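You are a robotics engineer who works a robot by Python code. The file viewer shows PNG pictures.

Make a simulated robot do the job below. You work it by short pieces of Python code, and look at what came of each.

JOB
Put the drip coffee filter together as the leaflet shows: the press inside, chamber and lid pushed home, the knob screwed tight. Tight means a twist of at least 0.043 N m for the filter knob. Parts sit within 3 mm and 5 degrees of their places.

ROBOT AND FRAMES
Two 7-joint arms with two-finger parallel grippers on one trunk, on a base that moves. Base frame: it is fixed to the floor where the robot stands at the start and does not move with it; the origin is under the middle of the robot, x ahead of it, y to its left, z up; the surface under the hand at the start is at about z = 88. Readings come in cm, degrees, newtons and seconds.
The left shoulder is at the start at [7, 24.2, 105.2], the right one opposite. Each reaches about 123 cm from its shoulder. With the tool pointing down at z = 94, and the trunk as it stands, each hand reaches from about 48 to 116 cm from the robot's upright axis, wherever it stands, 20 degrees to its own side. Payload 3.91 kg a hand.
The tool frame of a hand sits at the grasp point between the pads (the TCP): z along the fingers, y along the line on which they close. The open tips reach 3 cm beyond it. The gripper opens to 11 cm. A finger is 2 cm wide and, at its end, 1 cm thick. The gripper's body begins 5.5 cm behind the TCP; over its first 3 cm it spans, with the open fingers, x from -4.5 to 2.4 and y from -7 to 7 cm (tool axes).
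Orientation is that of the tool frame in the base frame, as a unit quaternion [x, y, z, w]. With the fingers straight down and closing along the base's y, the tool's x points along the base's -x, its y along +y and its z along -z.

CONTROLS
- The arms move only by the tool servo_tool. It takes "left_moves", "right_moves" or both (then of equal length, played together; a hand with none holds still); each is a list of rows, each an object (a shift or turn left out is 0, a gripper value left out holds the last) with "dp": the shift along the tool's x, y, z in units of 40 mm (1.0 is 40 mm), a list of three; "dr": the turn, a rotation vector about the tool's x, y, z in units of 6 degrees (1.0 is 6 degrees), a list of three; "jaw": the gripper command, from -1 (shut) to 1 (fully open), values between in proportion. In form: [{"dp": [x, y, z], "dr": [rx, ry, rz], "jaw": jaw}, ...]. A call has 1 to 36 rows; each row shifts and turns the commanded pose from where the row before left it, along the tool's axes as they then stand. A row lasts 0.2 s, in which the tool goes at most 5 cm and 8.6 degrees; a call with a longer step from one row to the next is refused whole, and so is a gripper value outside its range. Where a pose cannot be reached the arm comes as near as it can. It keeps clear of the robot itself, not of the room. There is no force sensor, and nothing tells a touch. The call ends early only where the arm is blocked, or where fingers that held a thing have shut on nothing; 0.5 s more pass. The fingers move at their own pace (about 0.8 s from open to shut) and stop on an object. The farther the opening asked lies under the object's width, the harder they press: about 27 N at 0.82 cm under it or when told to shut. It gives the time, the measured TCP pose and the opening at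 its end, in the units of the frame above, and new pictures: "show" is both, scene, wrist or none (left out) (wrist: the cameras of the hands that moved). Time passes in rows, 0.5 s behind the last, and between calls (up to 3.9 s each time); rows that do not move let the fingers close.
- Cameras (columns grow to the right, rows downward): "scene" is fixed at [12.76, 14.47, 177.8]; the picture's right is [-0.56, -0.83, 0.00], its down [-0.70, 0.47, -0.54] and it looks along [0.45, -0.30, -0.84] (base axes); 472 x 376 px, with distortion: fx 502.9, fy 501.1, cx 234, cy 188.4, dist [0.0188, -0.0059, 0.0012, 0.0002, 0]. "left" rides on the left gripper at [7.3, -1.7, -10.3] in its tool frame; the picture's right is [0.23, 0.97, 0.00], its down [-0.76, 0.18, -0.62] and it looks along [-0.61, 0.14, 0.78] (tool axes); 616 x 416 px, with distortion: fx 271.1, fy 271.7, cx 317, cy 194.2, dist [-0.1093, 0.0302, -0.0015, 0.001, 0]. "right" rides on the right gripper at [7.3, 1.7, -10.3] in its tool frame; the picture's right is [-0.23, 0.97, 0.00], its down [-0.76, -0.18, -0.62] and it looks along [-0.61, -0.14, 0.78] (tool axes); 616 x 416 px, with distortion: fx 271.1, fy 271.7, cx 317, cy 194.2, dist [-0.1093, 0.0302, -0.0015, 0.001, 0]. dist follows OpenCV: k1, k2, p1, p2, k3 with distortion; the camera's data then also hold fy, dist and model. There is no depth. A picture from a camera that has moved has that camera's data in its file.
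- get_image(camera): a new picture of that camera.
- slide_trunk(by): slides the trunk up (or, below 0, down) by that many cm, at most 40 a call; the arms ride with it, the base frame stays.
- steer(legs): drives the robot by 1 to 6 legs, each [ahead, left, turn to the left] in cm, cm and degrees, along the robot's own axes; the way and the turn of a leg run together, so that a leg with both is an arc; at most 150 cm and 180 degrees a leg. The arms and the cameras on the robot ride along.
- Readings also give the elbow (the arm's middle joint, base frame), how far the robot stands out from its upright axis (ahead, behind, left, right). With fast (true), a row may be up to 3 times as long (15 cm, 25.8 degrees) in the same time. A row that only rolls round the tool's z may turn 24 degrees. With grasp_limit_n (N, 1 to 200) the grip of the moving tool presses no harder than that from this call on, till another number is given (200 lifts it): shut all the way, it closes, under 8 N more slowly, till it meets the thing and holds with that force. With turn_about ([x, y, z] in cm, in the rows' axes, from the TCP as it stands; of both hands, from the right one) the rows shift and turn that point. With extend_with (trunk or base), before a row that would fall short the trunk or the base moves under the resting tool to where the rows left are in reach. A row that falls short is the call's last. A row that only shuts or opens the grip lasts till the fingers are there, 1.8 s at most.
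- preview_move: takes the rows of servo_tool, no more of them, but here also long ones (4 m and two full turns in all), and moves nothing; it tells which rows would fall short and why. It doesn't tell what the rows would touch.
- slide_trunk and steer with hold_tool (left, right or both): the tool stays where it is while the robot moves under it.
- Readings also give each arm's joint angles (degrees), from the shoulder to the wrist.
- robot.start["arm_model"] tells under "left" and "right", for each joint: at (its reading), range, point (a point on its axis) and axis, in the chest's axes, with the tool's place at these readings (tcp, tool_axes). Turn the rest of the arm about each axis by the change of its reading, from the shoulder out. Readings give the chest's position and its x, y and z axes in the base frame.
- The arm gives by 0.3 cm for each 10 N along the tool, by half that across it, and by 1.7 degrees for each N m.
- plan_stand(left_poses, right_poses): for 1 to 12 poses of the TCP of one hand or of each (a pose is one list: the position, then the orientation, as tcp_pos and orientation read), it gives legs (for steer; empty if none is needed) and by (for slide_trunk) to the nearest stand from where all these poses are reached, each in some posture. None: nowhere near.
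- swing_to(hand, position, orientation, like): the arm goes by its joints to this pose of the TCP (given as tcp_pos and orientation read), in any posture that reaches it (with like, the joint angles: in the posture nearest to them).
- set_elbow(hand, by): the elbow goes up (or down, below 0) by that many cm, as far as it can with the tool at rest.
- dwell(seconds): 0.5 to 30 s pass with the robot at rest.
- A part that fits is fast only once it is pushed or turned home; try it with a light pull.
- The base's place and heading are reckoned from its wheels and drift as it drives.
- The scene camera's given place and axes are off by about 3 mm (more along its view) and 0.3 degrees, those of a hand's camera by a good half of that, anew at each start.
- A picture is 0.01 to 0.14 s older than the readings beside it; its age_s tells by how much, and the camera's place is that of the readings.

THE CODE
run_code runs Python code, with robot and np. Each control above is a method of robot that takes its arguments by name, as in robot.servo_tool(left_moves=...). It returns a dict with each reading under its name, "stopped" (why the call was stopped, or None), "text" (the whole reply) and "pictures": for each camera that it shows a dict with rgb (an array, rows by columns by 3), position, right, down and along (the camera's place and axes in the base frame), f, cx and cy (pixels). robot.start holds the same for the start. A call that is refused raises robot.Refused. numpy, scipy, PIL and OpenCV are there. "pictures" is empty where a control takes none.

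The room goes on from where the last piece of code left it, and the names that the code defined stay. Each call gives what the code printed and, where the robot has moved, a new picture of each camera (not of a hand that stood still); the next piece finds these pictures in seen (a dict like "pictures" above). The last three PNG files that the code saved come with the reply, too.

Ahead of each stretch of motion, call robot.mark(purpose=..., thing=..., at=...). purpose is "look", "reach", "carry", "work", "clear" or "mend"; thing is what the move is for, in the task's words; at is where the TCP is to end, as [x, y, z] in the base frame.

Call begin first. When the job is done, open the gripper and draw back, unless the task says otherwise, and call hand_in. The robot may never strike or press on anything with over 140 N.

Request:
begin()

```text
The code runs in /workdir/runs/start0.
time: 0.0
left_tcp_pos: [63.02, 11.88, 116.29]
left_orientation: [-0.001, 1.0, 0.002, -0.001]
left_grip_width: 11.02
left_joint angles: [98.4, 38.6, -64.5, 112.4, -71.0, 115.2, -100.4]
left_elbow: [50.83, 55.36, 113.31]
right_tcp_pos: [52.19, -43.67, 118.78]
right_orientation: [0.0, 1.0, 0.001, -0.001]
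right_grip_width: 11.0
right_joint angles: [0.8, 118.2, 23.6, 120.1, -53.8, 94.2, -142.7]
right_elbow: [9.81, -71.11, 132.37]
trunk travel left (down, up): [-49.7, 44.3]
robot x, y, heading: [0.14, -0.32, -0.1]
stands out: [68.3, 27.0, 64.4, 81.4]
chest position: [0.62, -0.2, 105.04]
chest axes: [[1.0, 0.0, -0.0072], [0.0, 1.0, 0.0018], [0.0072, -0.0018, 1.0]]
at 0 s; pictures: scene, right, left
```

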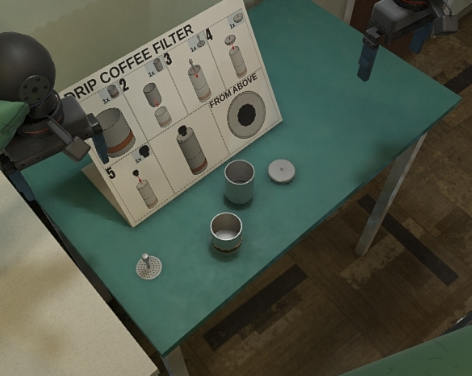

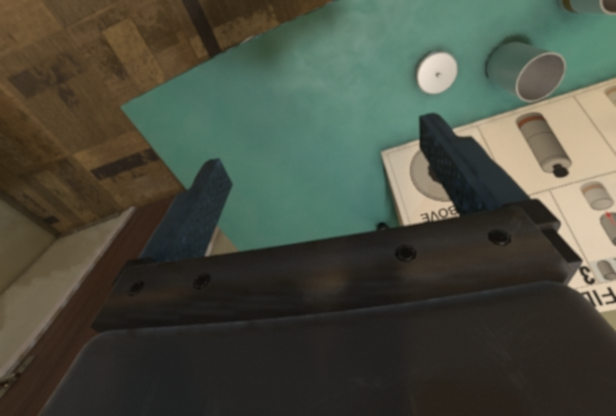

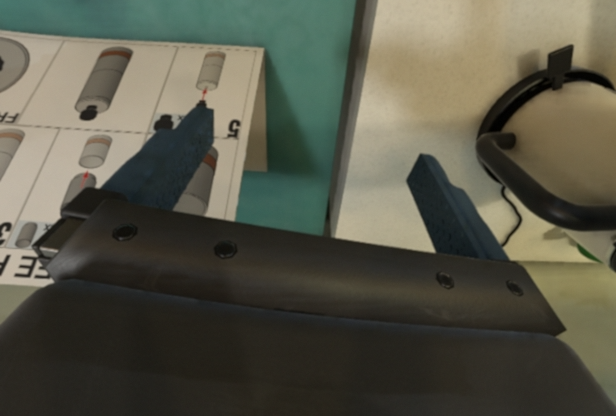

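```python
from PIL import Image
import cv2
S=robot.start
print(S.keys())
for k,v in S['pictures'].items():
    print(k,{a:b for a,b in v.items() if a!='rgb'})
print(S['arm_model'])
def sv(img,name,box=None,sc=3):
    im=Image.fromarray(img)
    if box: im=im.crop(box)
    im=im.resize((int(im.width*sc),int(im.height*sc)),Image.BICUBIC)
    im.save(name)
sv(S['pictures']['scene']['rgb'],'a.png',(50,0,300,230),5)
sv(S['pictures']['scene']['rgb'],'b.png',(110,130,330,300),6)
sv(S['pictures']['right']['rgb'],'c.png',(316,0,616,320),4)
```

```text
dict_keys(['stopped', 'text', 'time', 'left_tcp_pos', 'left_orientation', 'left_grip_width', 'left_joint angles', 'left_elbow', 'right_tcp_pos', 'right_orientation', 'right_grip_width', 'right_joint angles', 'right_elbow', 'trunk travel left (down, up)', 'robot x, y, heading', 'stands out', 'chest position', 'chest axes', 'pictures', 'arm_model'])
scene {'position': array([ 12.76,  14.47, 177.8 ]), 'right': array([-0.5585, -0.8295,  0.    ]), 'down': array([-0.6982,  0.4701, -0.54  ]), 'along': array([ 0.4479, -0.3016, -0.8417]), 'f': 502.9, 'cx': 234.0, 'cy': 188.4, 'fy': 501.1, 'dist': array([ 0.0188, -0.0059,  0.0012,  0.0002,  0.    ]), 'model': 'radial', 'age_s': 0.1}
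right {'position': array([ 45.  , -42.03, 129.02]), 'right': array([0.2258, 0.9741, 0.0022]), 'down': array([ 0.7638, -0.1785,  0.6203]), 'along': array([ 0.6046, -0.1384, -0.7844]), 'f': 271.1, 'cx': 317.0, 'cy': 194.2, 'fy': 271.7, 'dist': array([-0.1093,  0.0302, -0.0015,  0.001 ,  0.    ]), 'model': 'radial', 'age_s': 0.035}
left {'position': array([ 55.86,  10.11, 126.79]), 'right': array([-2.281e-01,  9.736e-01, -2.000e-04]), 'down': array([0.7614, 0.1784, 0.6232]), 'along': array([ 0.6069,  0.1421, -0.782 ]), 'f': 271.1, 'cx': 317.0, 'cy': 194.2, 'fy': 271.7, 'dist': array([-0.1093,  0.0302, -0.0015,  0.001 ,  0.    ]), 'model': 'radial', 'age_s': 0.052}
{'left': {'at': [98.45, 38.62, -64.46, 112.41, -70.99, 115.17, -100.42], 'range': [[-66.0, 170.0], [-23.0, 147.0], [-147.0, 147.0], [2.0, 144.0], [-164.0, 164.0], [-115.0, 115.0], [-172.0, 172.0]], 'point': [[6.24, 15.78, 0.09], [6.24, 24.44, 0.07], [18.76, 34.57, 2.01], [49.8, 55.6, 8.43], [55.68, 42.54, 16.43], [61.07, 12.37, 31.02], [61.14, 12.36, 25.52]], 'axis': [[0.0, -1.0, 0.0018], [-0.1541, 0.0018, 0.9881], [-0.772, -0.6244, -0.1192], [0.4049, -0.3384, -0.8495], [-0.1587, 0.8889, -0.4297], [0.9833, 0.1817, 0.0128], [-0.0134, 0.0025, 0.9999]], 'slides': [False, False, False, False, False, False, False], 'tcp': [61.33, 12.32, 12.02], 'tool_axes': [[-0.9999, -0.0009, -0.0134], [-0.0009, 1.0, -0.0025], [0.0134, -0.0025, -0.9999]]}, 'right': {'at': [0.75, 118.17, 23.59, 120.12, -53.82, 94.25, -142.67], 'range': [[-66.0, 170.0], [-23.0, 147.0], [-147.0, 147.0], [2.0, 144.0], [-164.0, 164.0], [-115.0, 115.0], [-172.0, 172.0]], 'point': [[6.24, -15.39, 0.15], [6.24, -24.06, 0.16], [6.08, -38.34, 7.85], [9.09, -70.98, 27.15], [23.39, -63.77, 30.7], [50.24, -43.2, 33.52], [50.32, -43.21, 28.02]], 'axis': [[0.0, -1.0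, 0.0018], [-0.9998, 0.0, -0.0204], [-0.0096, -0.8807, 0.4736], [-0.4166, 0.4341, 0.7987], [0.7911, 0.606, 0.0833], [-0.6074, 0.7943, -0.0095], [0.0131, -0.002, -0.9999]], 'slides': [False, False, False, False, False, False, False], 'tcp': [50.49, -43.24, 14.52], 'tool_axes': [[-0.9999, -0.0013, -0.0131], [-0.0013, 1.0, -0.002], [0.0131, -0.002, -0.9999]]}}
at 0 s; pictures: a.png, b.png, c.png
```

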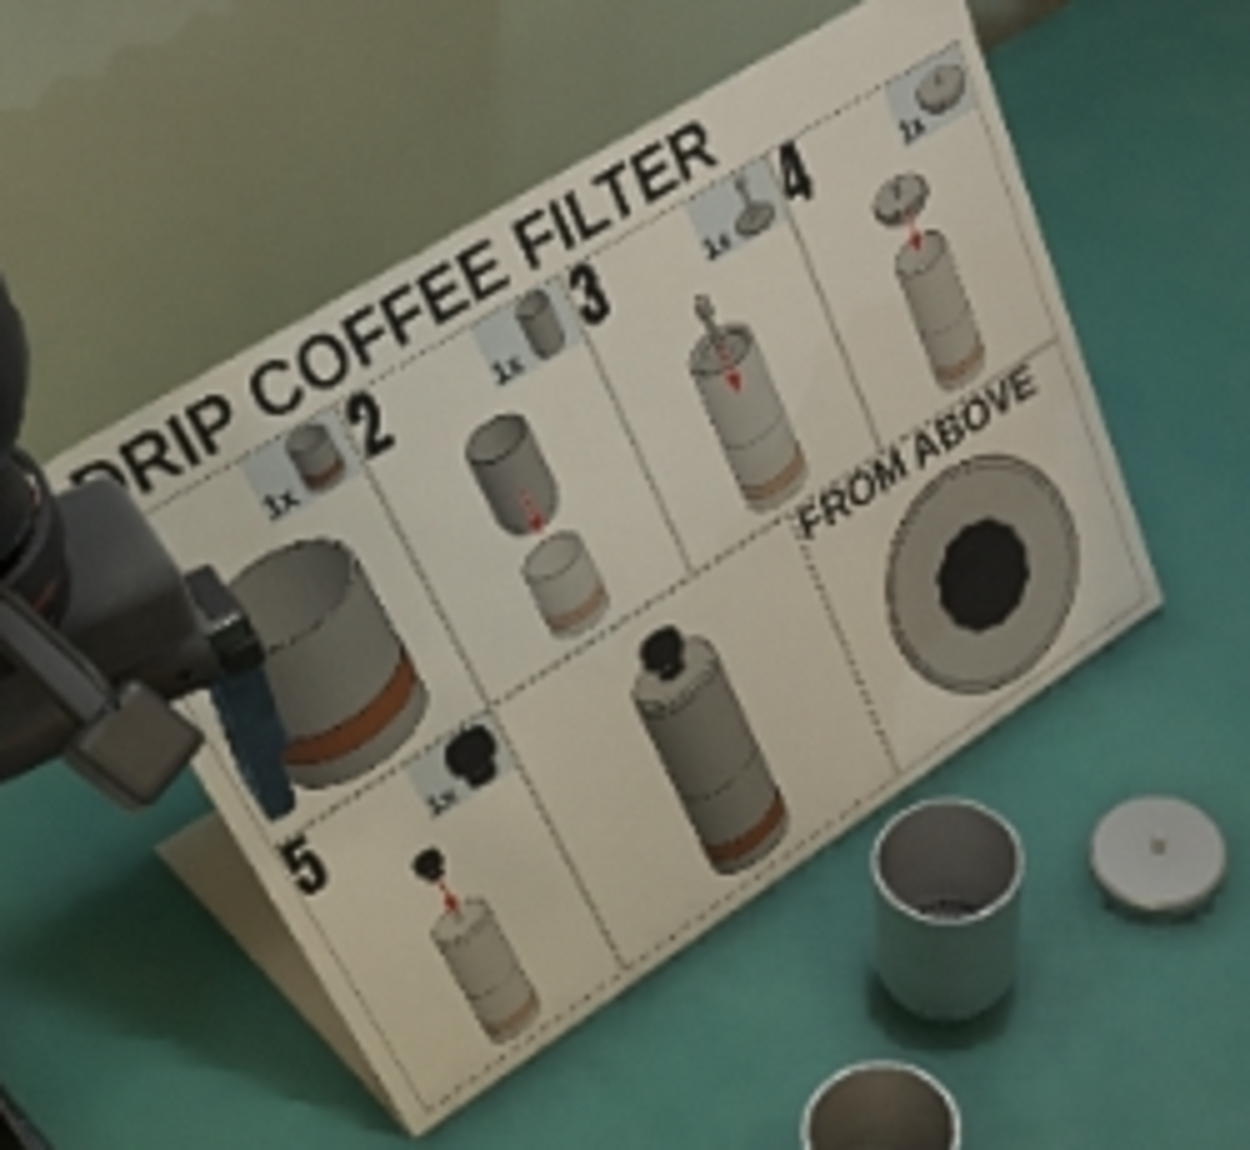

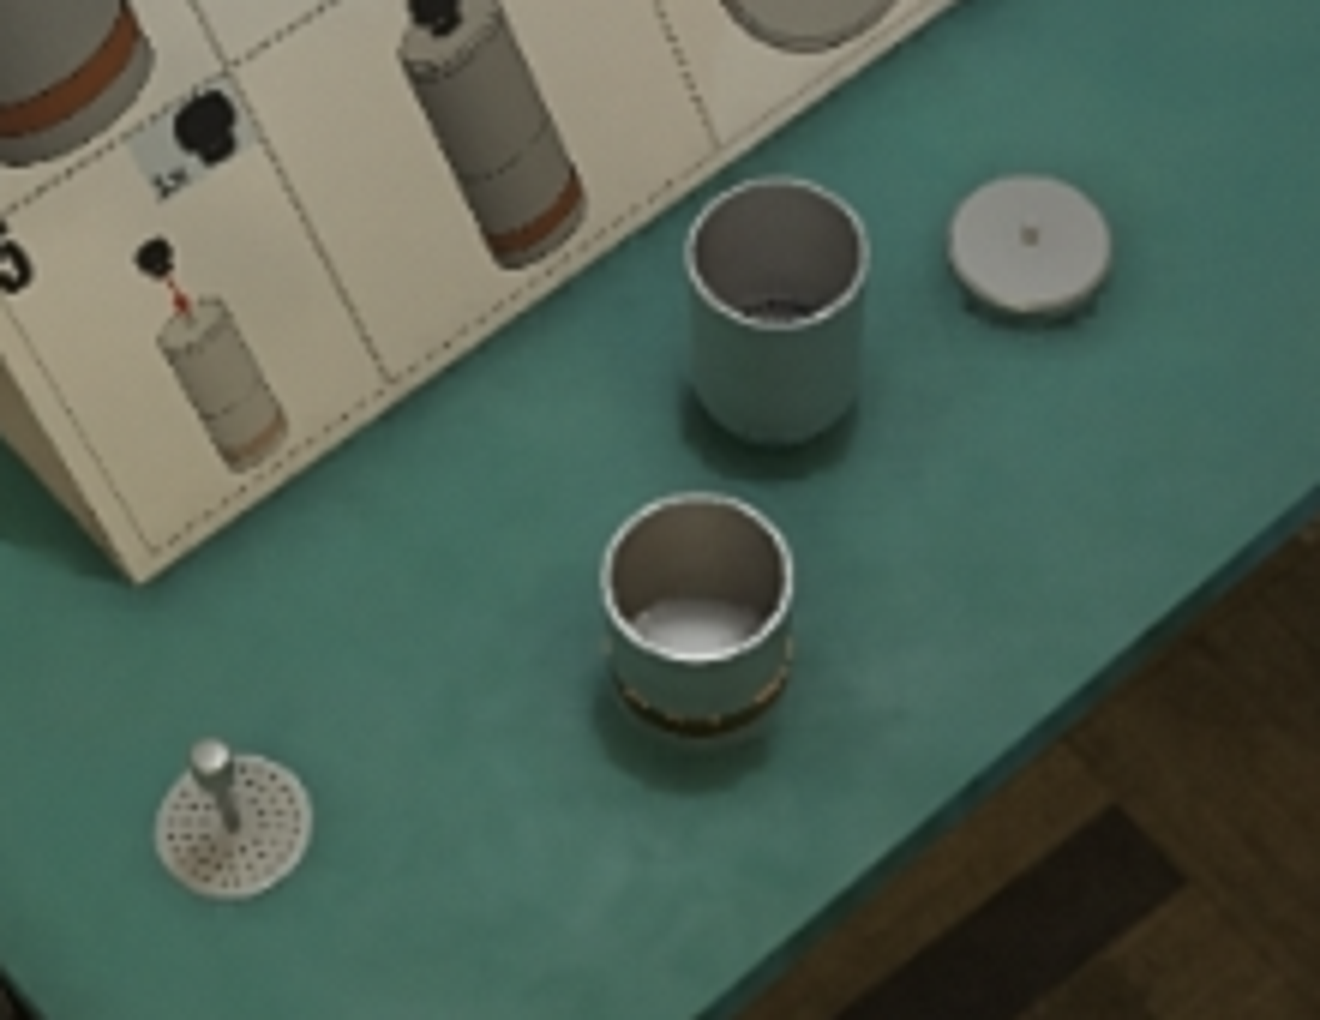

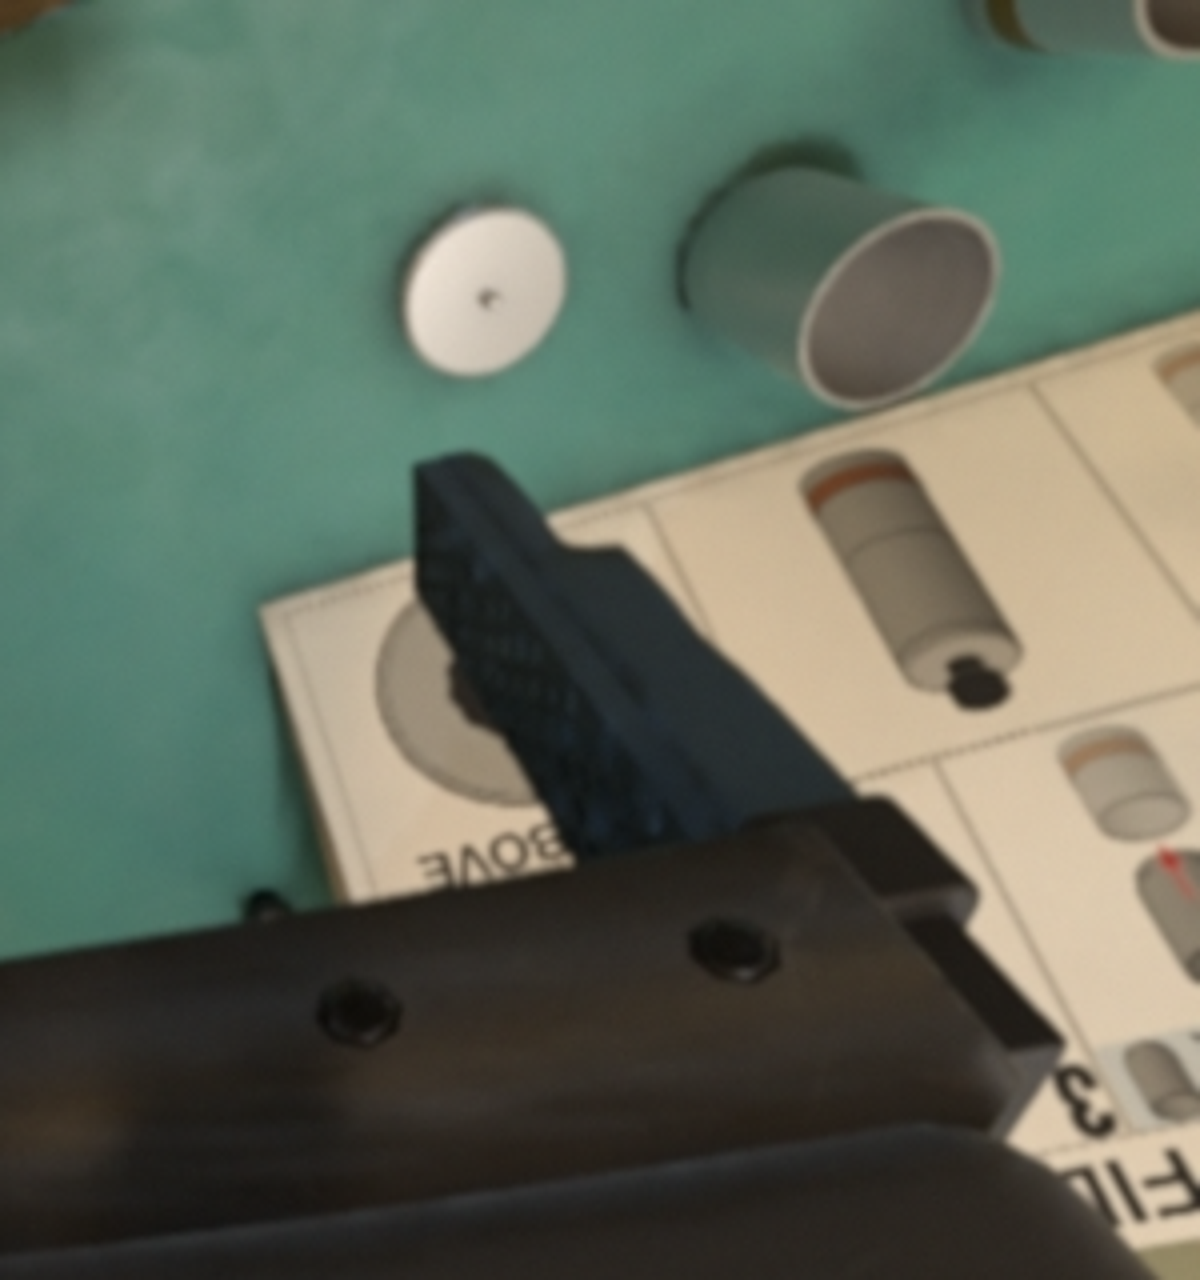

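```python
from scipy.spatial.transform import Rotation as Rot
from scipy.optimize import least_squares
def K(p): return np.array([[p['f'],0,p['cx']],[0,p.get('fy',p['f']),p['cy']],[0,0,1.]])
def RM(p): return np.array([p['right'],p['down'],p['along']],float)
def ray(p,u,v):
    n=cv2.undistortPointsIter(np.array([[[u,v]]],float),K(p),np.array(p['dist'],float),None,None,(3,100,1e-9))[0,0]
    d=RM(p).T@np.array([n[0],n[1],1]);return d/np.linalg.norm(d)
def hit(p,u,v,z):
    d=ray(p,u,v);o=np.array(p['position']);return o+d*(z-o[2])/d[2]
def proj(p,X):
    X=np.atleast_2d(np.array(X,float))
    c=(X-np.array(p['position']))@RM(p).T
    return cv2.projectPoints(c,np.zeros(3),np.zeros(3),K(p),np.array(p['dist'],float))[0][:,0]
def tri(obs):
    A=np.zeros((3,3));b=np.zeros(3)
    for p,u,v in obs:
        d=ray(p,u,v);M=np.eye(3)-np.outer(d,d);A+=M;b+=M@np.array(p['position'])
    X=np.linalg.solve(A,b)
    return X,[np.round(proj(p,X)[0]-[u,v],1) for p,u,v in obs]
P=S['pictures'];sc0=P['scene'];r0=P['right'];l0=P['left']
print('lid',tri([(sc0,110+1030/6-.5,130+236/6-.5),(r0,316+488/4-.5,298/4-.5)]))
print('chamber top',tri([(sc0,110+778/6-.5,130+252/6-.5),(r0,316+900/4-.5,308/4-.5)]))
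print('leaf corner',tri([(sc0,50+1163/5-.5,603/5-.5),(r0,316+260/4-.5,606/4-.5)]))
print('leaf corner L',tri([(sc0,50+415/5-.5,1137/5-.5),(l0,265,47)]))
print('table corner',tri([(sc0,461,97),(r0,121,106)]))
for n,(u,v) in dict(cup=(226,243),press=(149,267.5),chamber=(239,193),lid=(281,172),c1=(461,97),c2=(163,356),lback=(81,170)).items(): print(n,hit(sc0,u,v,88))
print('knob',hit(r0,381,226,88),hit(r0,381,226,90))
print(proj(sc0,hit(r0,381,226,88)))
for h in range(5): 
    pass
sv(l0['rgb'],'a.png',(0,0,308,280),4)
```

```text
lid (array([ 57.83482394, -27.8556025 ,  90.47412471]), [array([-0.2, -0.3]), array([-0.2, -0.6])])
chamber top (array([ 58.51643373, -17.58364131,  96.82001546]), [array([0.1, 0.2]), array([0. , 0.3])])
leaf corner (array([ 68.98929968, -36.65870413,  89.53043186]), [array([0.1, 0.1]), array([0. , 0.2])])
leaf corner L (array([63.28045682,  4.90930979, 89.73570184]), [array([-1. ,  0.7]), array([-1.9, -0.2])])
table corner (array([ 51.40090212, -75.38140733,  89.39081275]), [array([-2. ,  0.6]), array([-3.2, -0.3])])
cup [50.72941886 -9.18589466 88.        ]
press [54.63286723  5.9927896  88.        ]
chamber [ 58.99746754 -17.93598253  88.        ]
lid [ 58.37449947 -28.52157822  88.        ]
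c1 [ 51.87877768 -77.34368158  88.        ]
c2 [38.5862719  11.99492542 88.        ]
lback [83.04582764  7.16140445 88.        ]
knob [ 88.19999949 -37.86569965  88.        ] [ 86.0937099  -38.06873721  90.        ]
[[239.14759511  73.14222034]]
at 0 s; pictures: a.png
```

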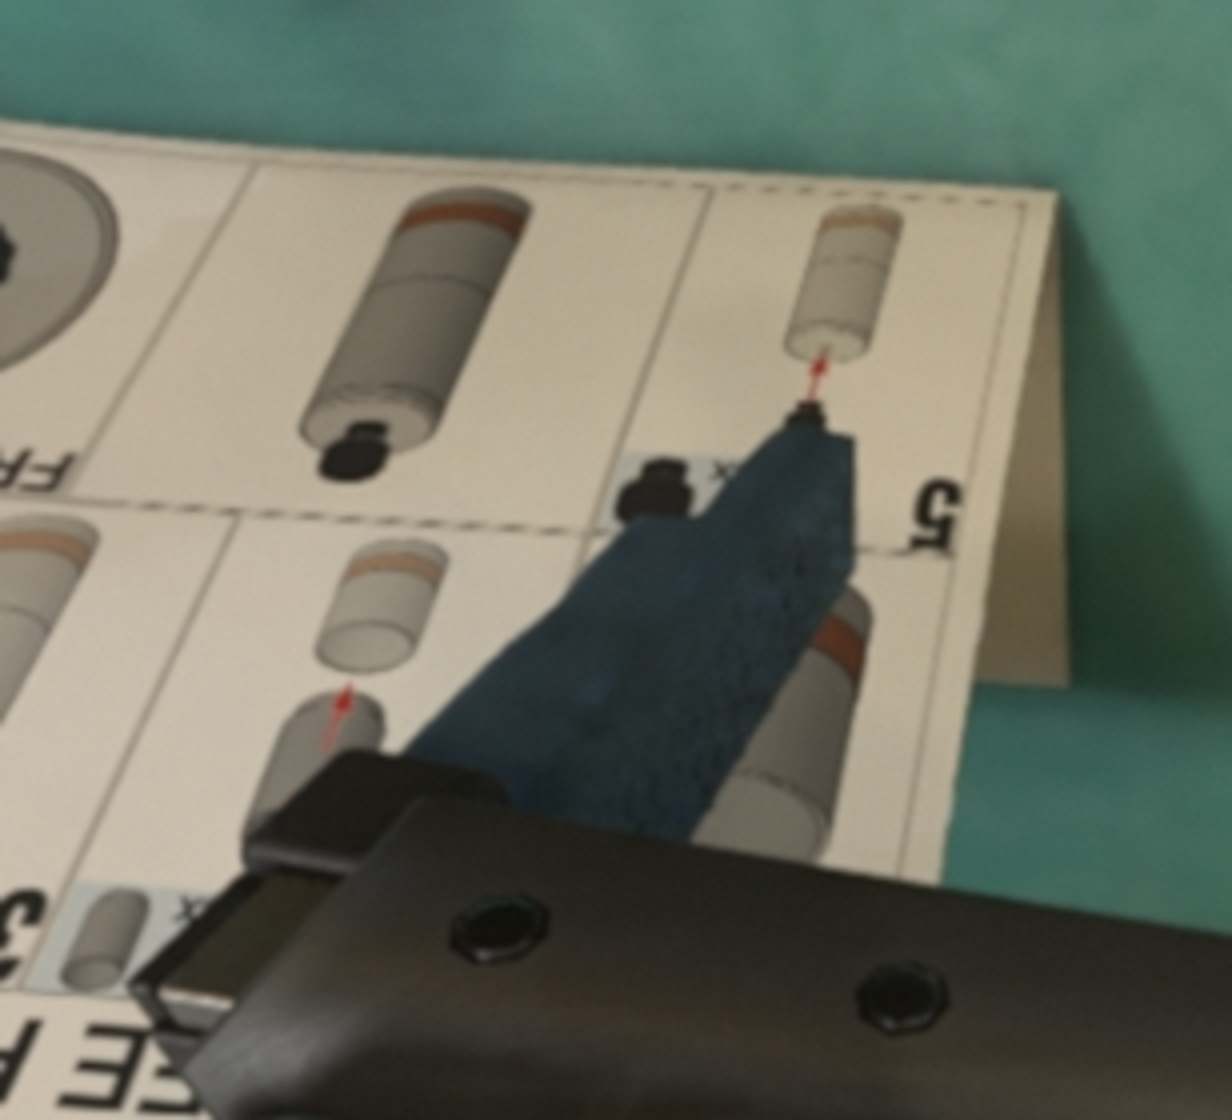

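```python
def avg(cam,n=8):
    ps=[robot.get_image(camera=cam) for i in range(n)]
    p=dict(ps[-1]['pictures'][cam])
    p['rgbf']=np.mean([q['pictures'][cam]['rgb'].astype(float) for q in ps],0)
    p['rgb']=np.clip(p['rgbf']+.5,0,255).astype(np.uint8)
    p['t']=ps[-1].get('time')
    return p
r=robot.get_image(camera='scene');print(r['text'])
sc0=avg('scene');r0=avg('right');print(sc0['t'],sc0['position'],r0['position'])
def gam(a,g=0.6): return (255*(np.clip(a,0,255)/255.)**g).astype(np.uint8)
sv(gam(sc0['rgbf']),'a.png',(200,150,310,265),10)
sv(gam(sc0['rgbf']),'b.png',(125,240,175,290),16)
sv(gam(r0['rgbf']),'c.png',(360,205,410,245),20)
```

```text
taken
None [ 12.76  14.47 177.8 ] [ 45.   -42.03 129.02]
at 0 s; pictures: a.png, b.png, c.png
```

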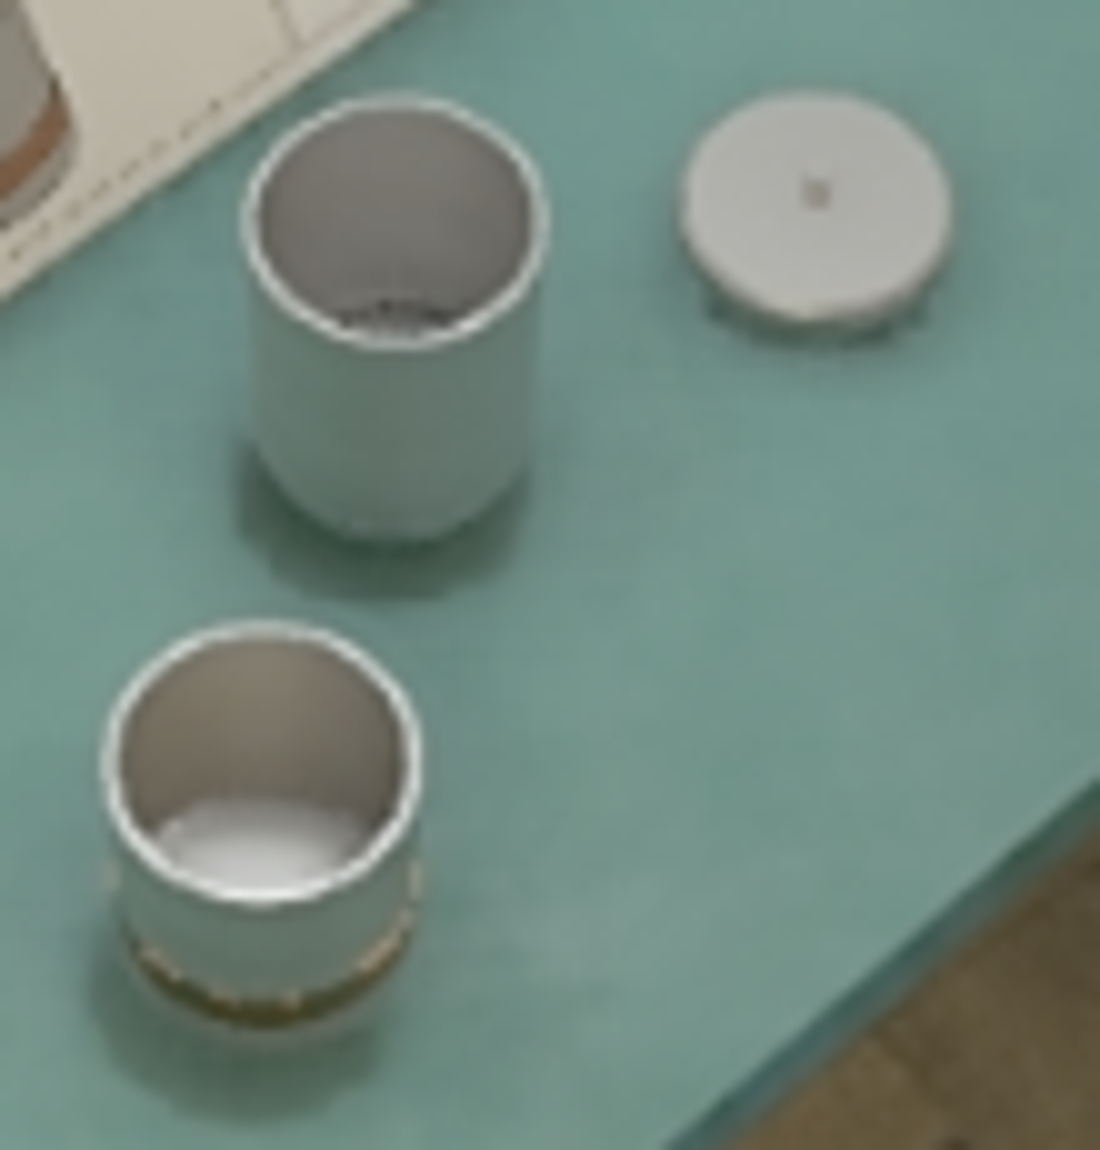

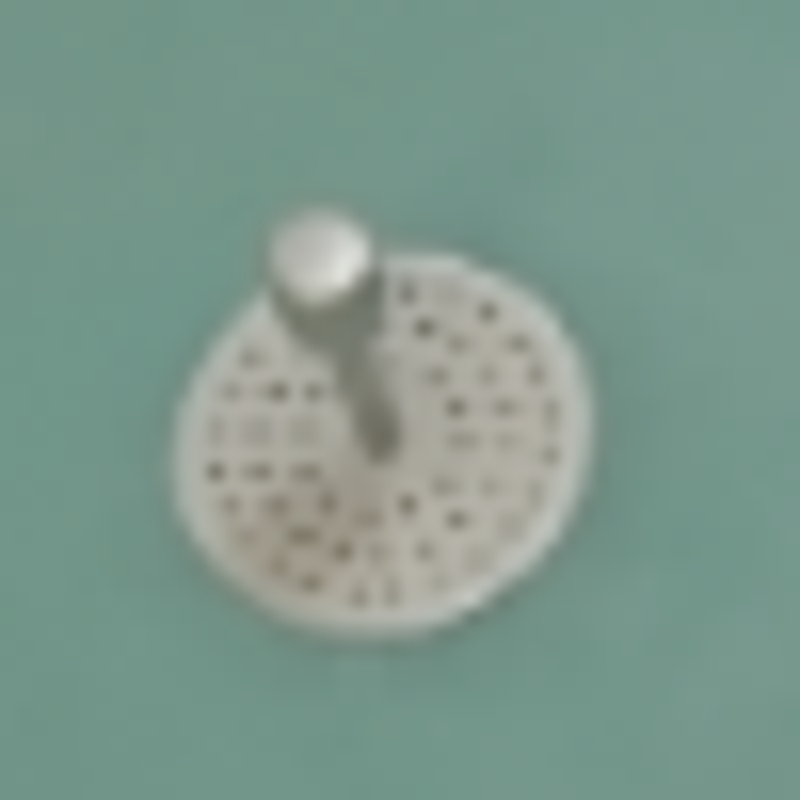

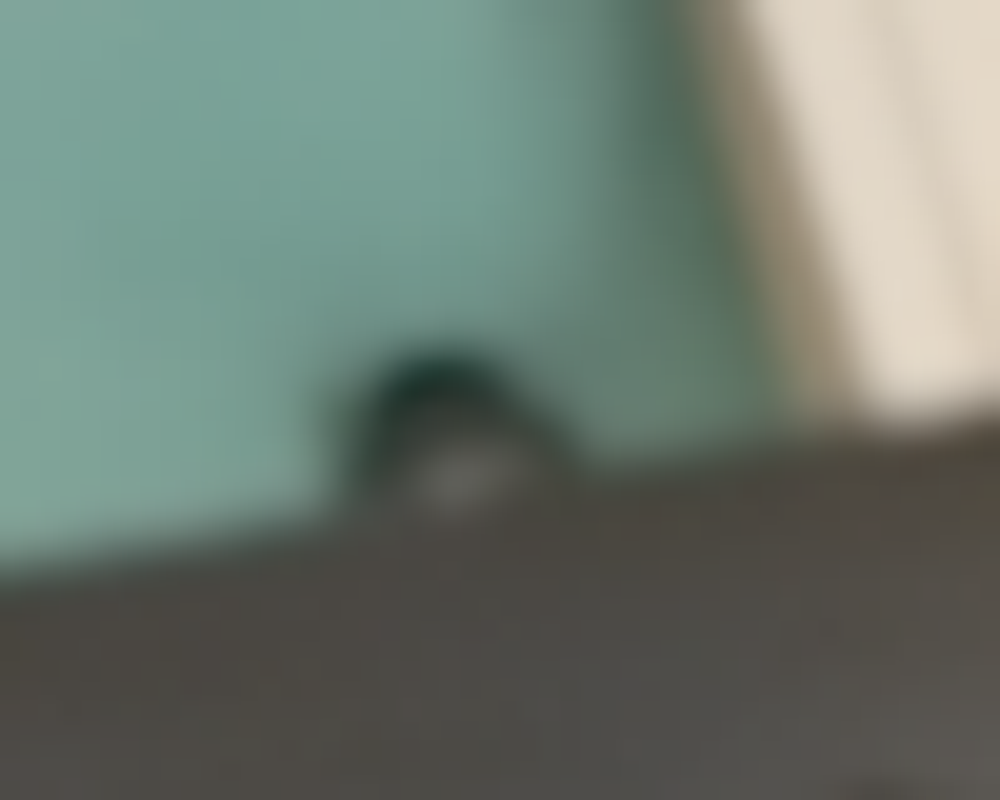

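```python
from scipy.ndimage import map_coordinates, gaussian_filter
def circ(c,r,n=72,R=None,a0=0,a1=360):
    a=np.radians(np.linspace(a0,a1,n,endpoint=(a1-a0<360)))
    X=np.c_[r*np.cos(a),r*np.sin(a),0*a]
    if R is not None: X=X@R.T
    return X+np.array(c)
def chan(p,mode):
    a=p.get('rgbf',p['rgb']).astype(float)
    if mode=='R': return a[...,0]
    if mode=='G': return a[...,1]
    if mode=='RG': return a[...,0]-a[...,1]
    return a.mean(2)
def edgepts(p,X,kind='ridge',w=2.5,mode='R',closed=True,minq=0):
    uv=proj(p,X);I=chan(p,mode)
    t=np.gradient(uv,axis=0);n=np.c_[t[:,1],-t[:,0]];n/=np.linalg.norm(n,axis=1)[:,None]
    if np.mean(np.sum(n*(uv-uv.mean(0)),1))<0:n=-n
    s=np.arange(-w,w+.01,.1);out=[]
    for q,m in zip(uv,n):
        pts=q+s[:,None]*m
        if pts.min()<1 or pts[:,0].max()>I.shape[1]-2 or pts[:,1].max()>I.shape[0]-2: continue
        v=map_coordinates(I,[pts[:,1],pts[:,0]],order=3)
        if kind=='ridge': f=v-v.min()
        elif kind=='dark': f=v.max()-v
        elif kind=='fall': f=-np.gradient(v)*10
        elif kind=='rise': f=np.gradient(v)*10
        else: f=abs(np.gradient(v))*10
        i=np.argmax(f)
        if 0<i<len(s)-1 and f[i]>minq: out.append(pts[i])
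    return np.array(out)
def fitc(obs,c,r,fixz=False,fixr=False):
    rays=[(np.array(p['position']),np.array([ray(p,*q) for q in uv]),p['f']) for p,uv in obs]
    def res(x):
        z=c[2] if fixz else x[2]; rr=r if fixr else x[3];o=[]
        for O,D,f in rays:
            t=(z-O[2])/D[:,2];H=O+D*t[:,None]
            o.append((np.hypot(H[:,0]-x[0],H[:,1]-x[1])-rr)*f/t)
        return np.concatenate(o+[[1e-3*(x[2]-c[2]),1e-3*(x[3]-r)]])
    s=least_squares(res,[*c,r],loss='soft_l1',f_scale=.3)
    return np.round(s.x,3),round(float(np.median(abs(s.fun))),3),len(s.fun)
def over(p,curves,name,box,sc,g=.7,pts=None):
    im=np.array(Image.fromarray(gam(p.get('rgbf',p['rgb']),g)).crop(box).resize(((box[2]-box[0])*sc,(box[3]-box[1])*sc),Image.BICUBIC))
    cols=[(255,0,0),(255,255,0),(0,0,255),(255,0,255),(0,255,0),(0,255,255)]
    for i,X in enumerate(curves):
        uv=(proj(p,X)-box[:2]+.5)*sc
        for q in uv:
            if abs(q).max()<1e4: cv2.circle(im,(int(q[0]),int(q[1])),1,cols[i%6],-1)
    if pts is not None:
        for q in (np.array(pts)-box[:2]+.5)*sc: cv2.circle(im,(int(q[0]),int(q[1])),2,(0,255,0),-1)
    Image.fromarray(im).save(name)
c=[58.5,-17.6,96.8]
e1=edgepts(sc0,circ(c,2.8));e2=edgepts(r0,circ(c,2.8))
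print('ch',fitc([(sc0,e1),(r0,e2)],c,2.8))
c=hit(sc0,200+26.2-.5,150+76.2-.5,94.7);print(c,proj(r0,circ(c,2.8,12)))
e3=edgepts(sc0,circ(c,2.8));e4=edgepts(r0,circ(c,2.8),w=4)
print('cup',fitc([(sc0,e3),(r0,e4)],c,2.8))
c=[57.83,-27.85,90.2]
e5=edgepts(sc0,circ(c,2.9),'fall');e6=edgepts(r0,circ(c,2.9),'fall')
print('lid',fitc([(sc0,e5),(r0,e6)],c,2.9))
c=hit(sc0,125+383/16-.5,240+445/16-.5,89.5)
e7=edgepts(sc0,circ(c,2.5),'fall');print('press',fitc([(sc0,e7)],c,2.5,fixz=True))
for z in [92,93,94,95]: print(z,hit(sc0,125+320/16-.5,240+255/16-.5,z))
```

```text
ch (array([ 58.645, -17.595,  96.766,   2.813]), 0.175, 146)
[50.93876621 -9.36401131 94.7       ] [[617.10724475  11.3327427 ]
 [634.84509153   2.67464149]
 [654.62318971 -14.0516887 ]
 [672.10040486 -35.83169348]
 [680.97358945 -56.5412331 ]
 [675.7835643  -68.25057125]
 [657.27491808 -66.1539065 ]
 [633.28441711 -52.22669662]
 [612.74049554 -32.58879055]
 [600.64107108 -13.01529357]
 [598.09104993   2.44076272]
 [604.15736595  11.08627524]]
cup (array([50.881, -9.342, 94.92 ,  2.848]), 0.104, 85)
lid (array([ 57.86 , -27.819,  90.146,   2.812]), 0.327, 146)
press (array([54.089,  6.159, 89.5  ,  2.44 ]), 0.093, 72)
92 [55.37987562  5.89306066 92.        ]
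93 [54.88314048  5.99302499 93.        ]
94 [54.38640533  6.09298932 94.        ]
95 [53.88967018  6.19295365 95.        ]
at 0 s; pictures: none, as the robot has not moved
```

```python
T=89.35
cur=[circ([58.645,-17.595,96.77],2.95),circ([58.645,-17.595,T+.6],2.95),circ([50.88,-9.34,94.92],2.97),circ([50.88,-9.34,T],2.97),circ([57.86,-27.82,90.15],2.9),circ([58.645,-17.595,T],2.65)]
over(sc0,cur,'a.png',(200,150,310,265),10)
over(r0,cur,'b.png',(400,0,616,120),6)
# leaflet plane
A=np.array([63.28,4.91,89.6]);B=np.array([68.99,-36.66,89.5])
pts=[tri([(sc0,50+692/5-.5,577/5-.5),(r0,0,0)]) for _ in []]
print('cross 2/5/6',tri([(sc0,50+491/5-.5,707/5-.5),(l0,590/4-.5,535/4-.5)]))
print('cross 2/3',tri([(sc0,50+692/5-.5,577/5-.5),(l0,240/4-.5,513/4-.5)]))
print('cross 3/4',tri([(sc0,50+881/5-.5,452/5-.5),(r0,316+937/4-.5,760/4-.5)]))
print('back L',tri([(sc0,50+155/5-.5,848/5-.5),(l0,1069/4-.5,686/4-.5)]))
sv(gam(sc0['rgbf']),'c.png',None,3)
```

```text
cross 2/5/6 (array([ 72.63128003,  -5.5351907 , 100.05123022]), [array([0.1, 0.5]), array([-0.4,  0.8])])
cross 2/3 (array([ 73.64389531, -15.34709103, 100.58304718]), [array([0.1, 0.1]), array([-0.1,  0.3])])
cross 3/4 (array([ 67.81606844, -21.17335391, 107.92568581]), [array([2. , 5.6]), array([ 1. , 10.1])])
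back L (array([79.50201425,  7.72492976, 92.91969017]), [array([-0.8,  0.3]), array([-1.1, -0.4])])
at 0 s; pictures: a.png, b.png, c.png
```

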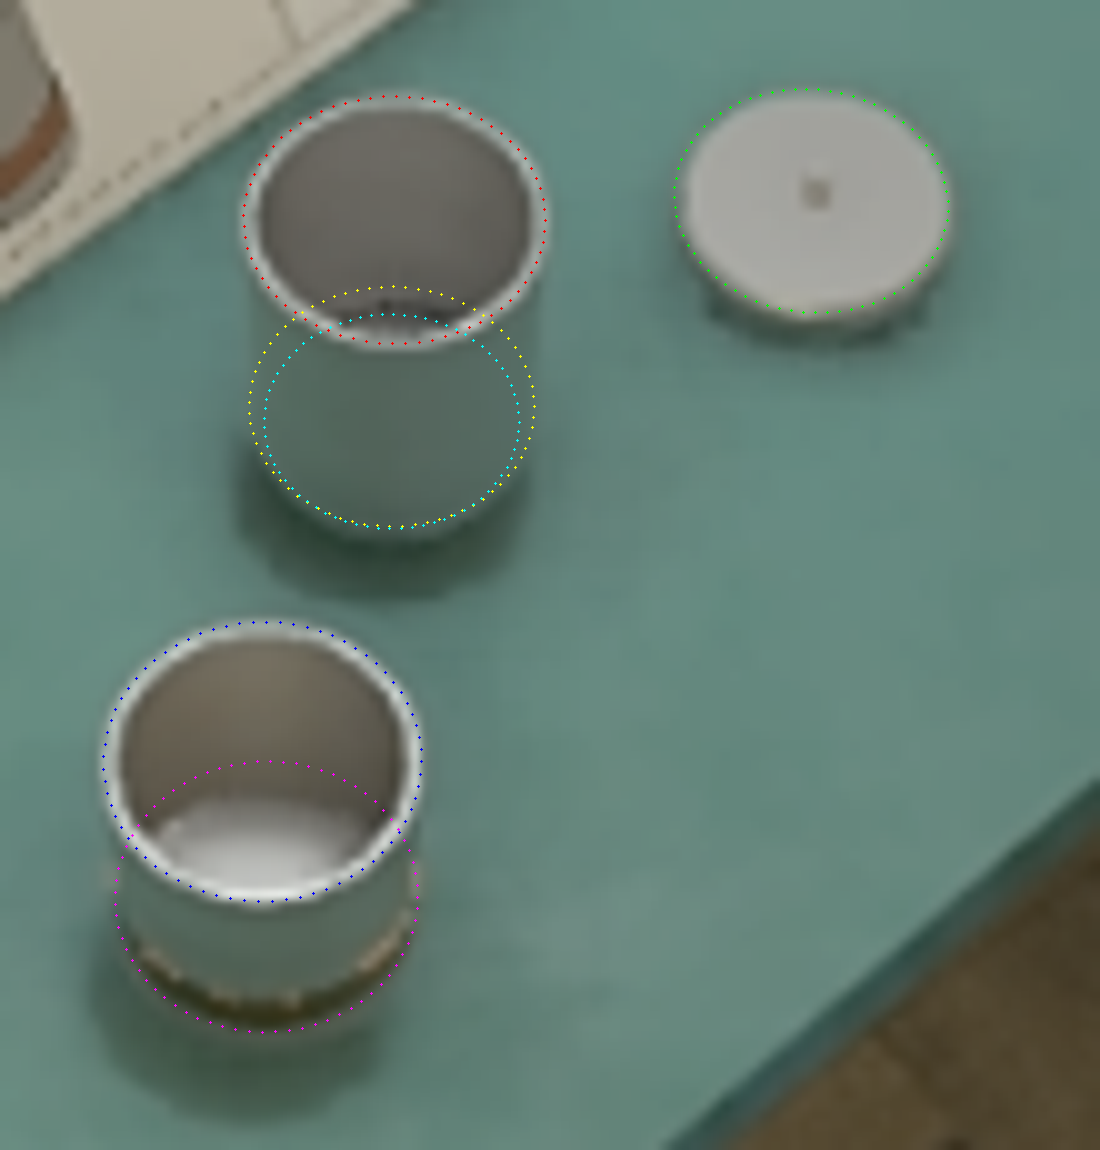

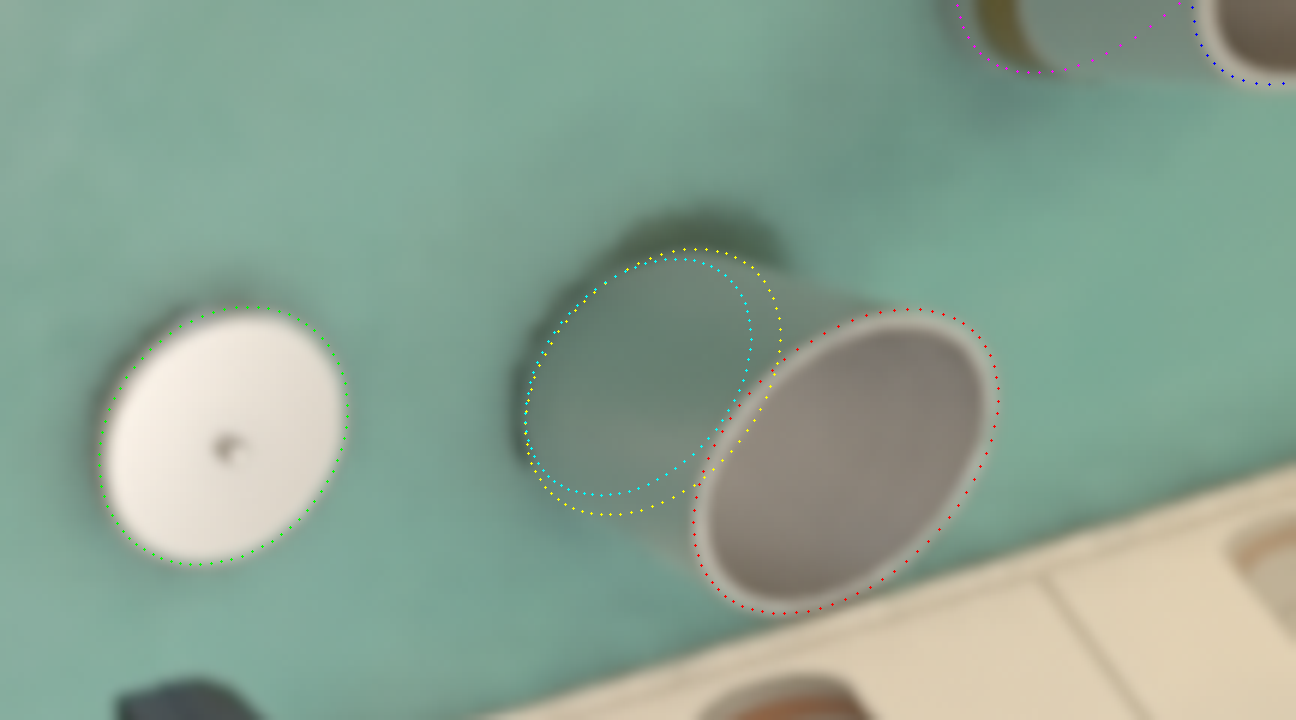

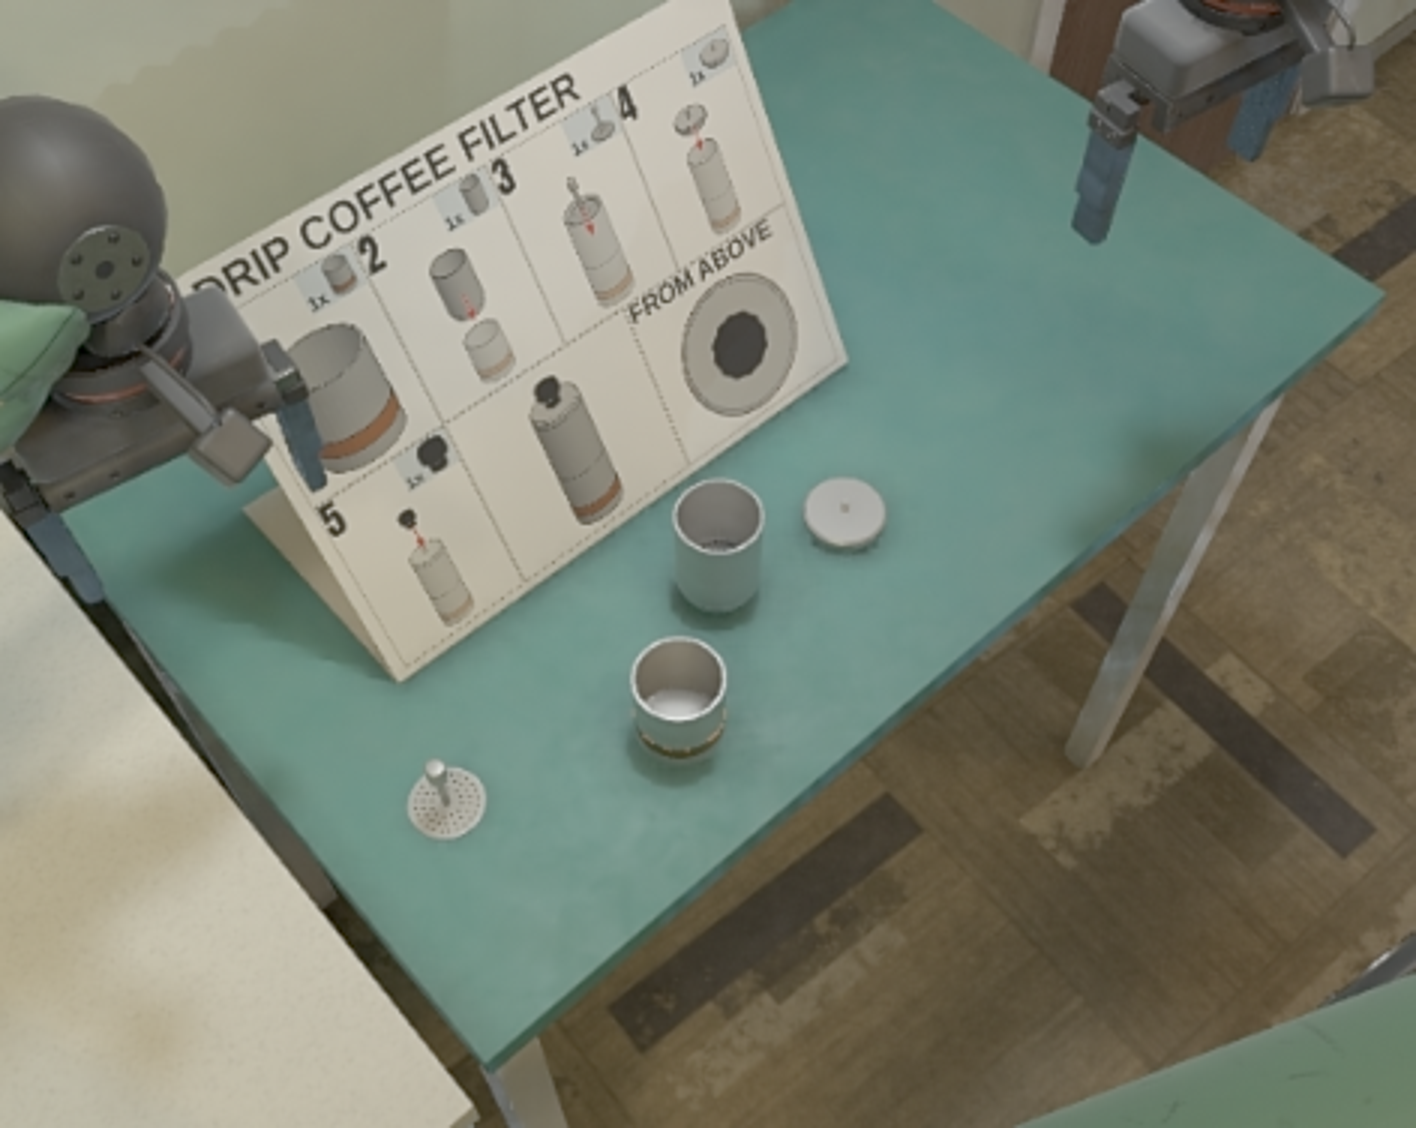

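```python
from scipy.spatial.transform import Slerp
from scipy.interpolate import PchipInterpolator
R0=Rot.from_quat([0,1,0,0])
def ori(yaw=0,tilt=0):
    # yaw about base z; tilt about tool y
    return Rot.from_euler('z',yaw,degrees=True)*R0*Rot.from_euler('y',tilt,degrees=True)
last=S
cmd={h:[np.array(S[h+'_tcp_pos'],float),Rot.from_quat(S[h+'_orientation'])] for h in('left','right')}
def jw(w): return float(np.clip(w/11*2-1,-1,1))
def meas(h,r=None):
    r=r or last
    return np.array(r[h+'_tcp_pos'],float),Rot.from_quat(r[h+'_orientation'])
def path(start,wps,v=3.0,w=7.5,n=None,ease=True):
    ps=[start[0]]+[np.array(q[0],float) for q in wps];Rs=[start[1]]+[q[1] for q in wps]
    d=[max(np.linalg.norm(ps[i+1]-ps[i])/v,np.degrees((Rs[i].inv()*Rs[i+1]).magnitude())/w,1e-3) for i in range(len(wps))]
    t=np.r_[0,np.cumsum(d)]
    f=PchipInterpolator(t,np.array(ps));sl=Slerp(t,Rot.concatenate(Rs))
    N=n or max(1,int(np.ceil(t[-1]+(1.2 if ease and t[-1]>2 else 0))))
    wt=np.ones(N)
    if ease and N>3: wt[0]=.6;wt[-1]=.4;wt[-2]=.8
    s=np.clip(np.cumsum(wt)/wt.sum()*t[-1],0,t[-1])
    return [(f(x),sl(x)) for x in s]
def rows(start,poses,jaws=None):
    p,R=start;o=[]
    for i,(q,Q) in enumerate(poses):
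        r={'dp':[float(x) for x in R.inv().apply(q-p)/4],'dr':[float(x) for x in np.degrees((R.inv()*Q).as_rotvec())/6]}
        if jaws is not None:
            j=jaws[i] if hasattr(jaws,'__len__') else jaws
            if j is not None: r['jaw']=jw(j)
        o.append(r);p,R=q,Q
    return o
def rep(r,hs=('left','right')):
    print('t',r['time'],'stopped',r['stopped'],'chest',r['chest position'])
    for h in hs:
        p,R=meas(h,r)
        print(h,p,'err',np.round(p-cmd[h][0],2),'rot err',np.round(np.degrees((R*cmd[h][1].inv()).as_rotvec()),2),'w',r[h+'_grip_width'],'q',r[h+'_joint angles'],'elb',r[h+'_elbow'])
def go(L=None,Rr=None,lj=None,rj=None,**kw):
    global last
    a={}
    if L is not None:a['left_moves']=rows(cmd['left'],L,lj)
    if Rr is not None:a['right_moves']=rows(cmd['right'],Rr,rj)
    last=robot.servo_tool(**a,**kw)
    if L is not None:cmd['left']=list(L[-1])
    if Rr is not None:cmd['right']=list(Rr[-1])
    rep(last,[h for h,x in(('left',L),('right',Rr)) if x is not None])
    if last['stopped']:print(last['text'])
    return last
def pv(h,wps):
    r=robot.preview_move(**{h+'_moves':rows(cmd[h],[(np.array(p,float),R) for p,R in wps])});print(r['text']);return r
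for yaw in (0,30):
    r=pv('right',[([58.6,-17.6,104],ori(yaw)),([58.6,-17.6,96],ori(yaw)),([58.6,-17.6,104],ori(yaw)),([50.9,-9.3,104],ori(yaw)),([50.9,-9.3,100],ori(yaw)),([50.9,-9.3,111],ori(yaw))])
print(r)
for yaw in (0,-30,-60):
    pv('left',[([54.1,6.2,102],ori(yaw)),([54.1,6.2,96],ori(yaw)),([54.1,6.2,111],ori(yaw)),([50.9,-9.3,111],ori(yaw)),([50.9,-9.3,101],ori(yaw))])
```

```text
every row is in reach
every row is in reach
{'stopped': None, 'text': 'every row is in reach', 'every row is in reach': '', 'pictures': {}}
every row is in reach
every row is in reach
every row is in reach
at 0 s; pictures: scene
```

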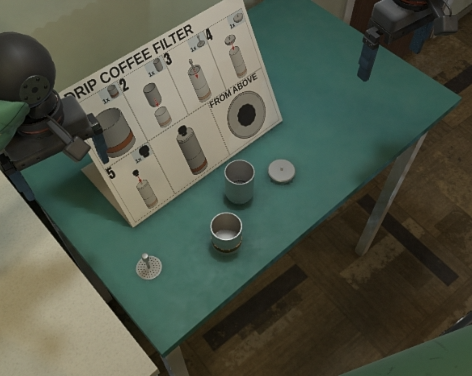

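```python
def camrel(h):
    p,R=meas(h,S);c=S['pictures'][h]
    return R.inv().apply(c['position']-p),R.inv().apply(RM(c))
CR={h:camrel(h) for h in('left','right')};print(CR)
def simcam(h,p,R):
    c=dict(S['pictures'][h]);c['position']=np.array(p)+R.apply(CR[h][0]);M=R.apply(CR[h][1]);c['right'],c['down'],c['along']=M;return c
c=simcam('right',[58.6,-17.6,102.5],ori(30));print(np.round(proj(c,circ([50.9,-9.3,94.9],2.9,6))))
robot.mark(purpose='reach',thing='chamber',at=[58.6,-17.6,96.3])
pp=path(cmd['right'],[([57.8,-20.5,107],ori(25)),([58.62,-17.6,102.5],ori(30))],v=3.2)
r=go(Rr=pp,rj=np.linspace(11,8.6,len(pp)))
print(r['text'])
```

```text
{'left': (array([  7.18447629,  -1.71367028, -10.49262286]), array([[ 0.22614761,  0.97404475,  0.00454954],
       [-0.76051057,  0.1793725 , -0.62400637],
       [-0.6087432 ,  0.13775767,  0.78134407]])), 'right': (array([  7.2104623 ,   1.6604623 , -10.22229908]), array([[-2.25797097e-01,  9.74102903e-01, -7.03394193e-04],
       [-7.62557518e-01, -1.77257518e-01, -6.22182115e-01],
       [-6.06167311e-01, -1.39967311e-01,  7.82910865e-01]]))}
[[458.  88.]
 [502.  80.]
 [532.  34.]
 [516. -11.]
 [463.   1.]
 [437.  53.]]
t 3.5 stopped None chest [0.86, 0.05, 105.17]
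right [ 58.48 -17.53 102.71] err [-0.14  0.07  0.21] rot err [ 0.06 -0.22 -0.09] w 8.61 q [-38.8, 135.8, 51.6, 126.5, -61.0, 72.1, -144.4] elb [34.22, -59.76, 135.41]
time: 3.5
left_tcp_pos: [63.0, 11.99, 116.3]
left_orientation: [-0.001, 1.0, 0.002, -0.001]
left_grip_width: 11.02
left_joint angles: [98.5, 38.6, -64.5, 112.6, -70.9, 115.2, -100.2]
left_elbow: [50.49, 55.25, 113.48]
right_tcp_pos: [58.48, -17.53, 102.71]
right_orientation: [-0.258, 0.966, 0.0, 0.002]
right_grip_width: 8.61
right_joint angles: [-38.8, 135.8, 51.6, 126.5, -61.0, 72.1, -144.4]
right_elbow: [34.22, -59.76, 135.41]
right joints allow a turn about the tool's z of: [320.0, -30.0]
trunk travel left (down, up): [-49.7, 44.3]
robot x, y, heading: [0.14, -0.32, -0.1]
stands out: [68.3, 27.0, 64.5, 69.5]
chest position: [0.86, 0.05, 105.17]
chest axes: [[1.0, 0.0001, -0.0088], [-0.0001, 1.0, 0.0004], [0.0088, -0.0004, 1.0]]
at 4 s; pictures: scene, right
```

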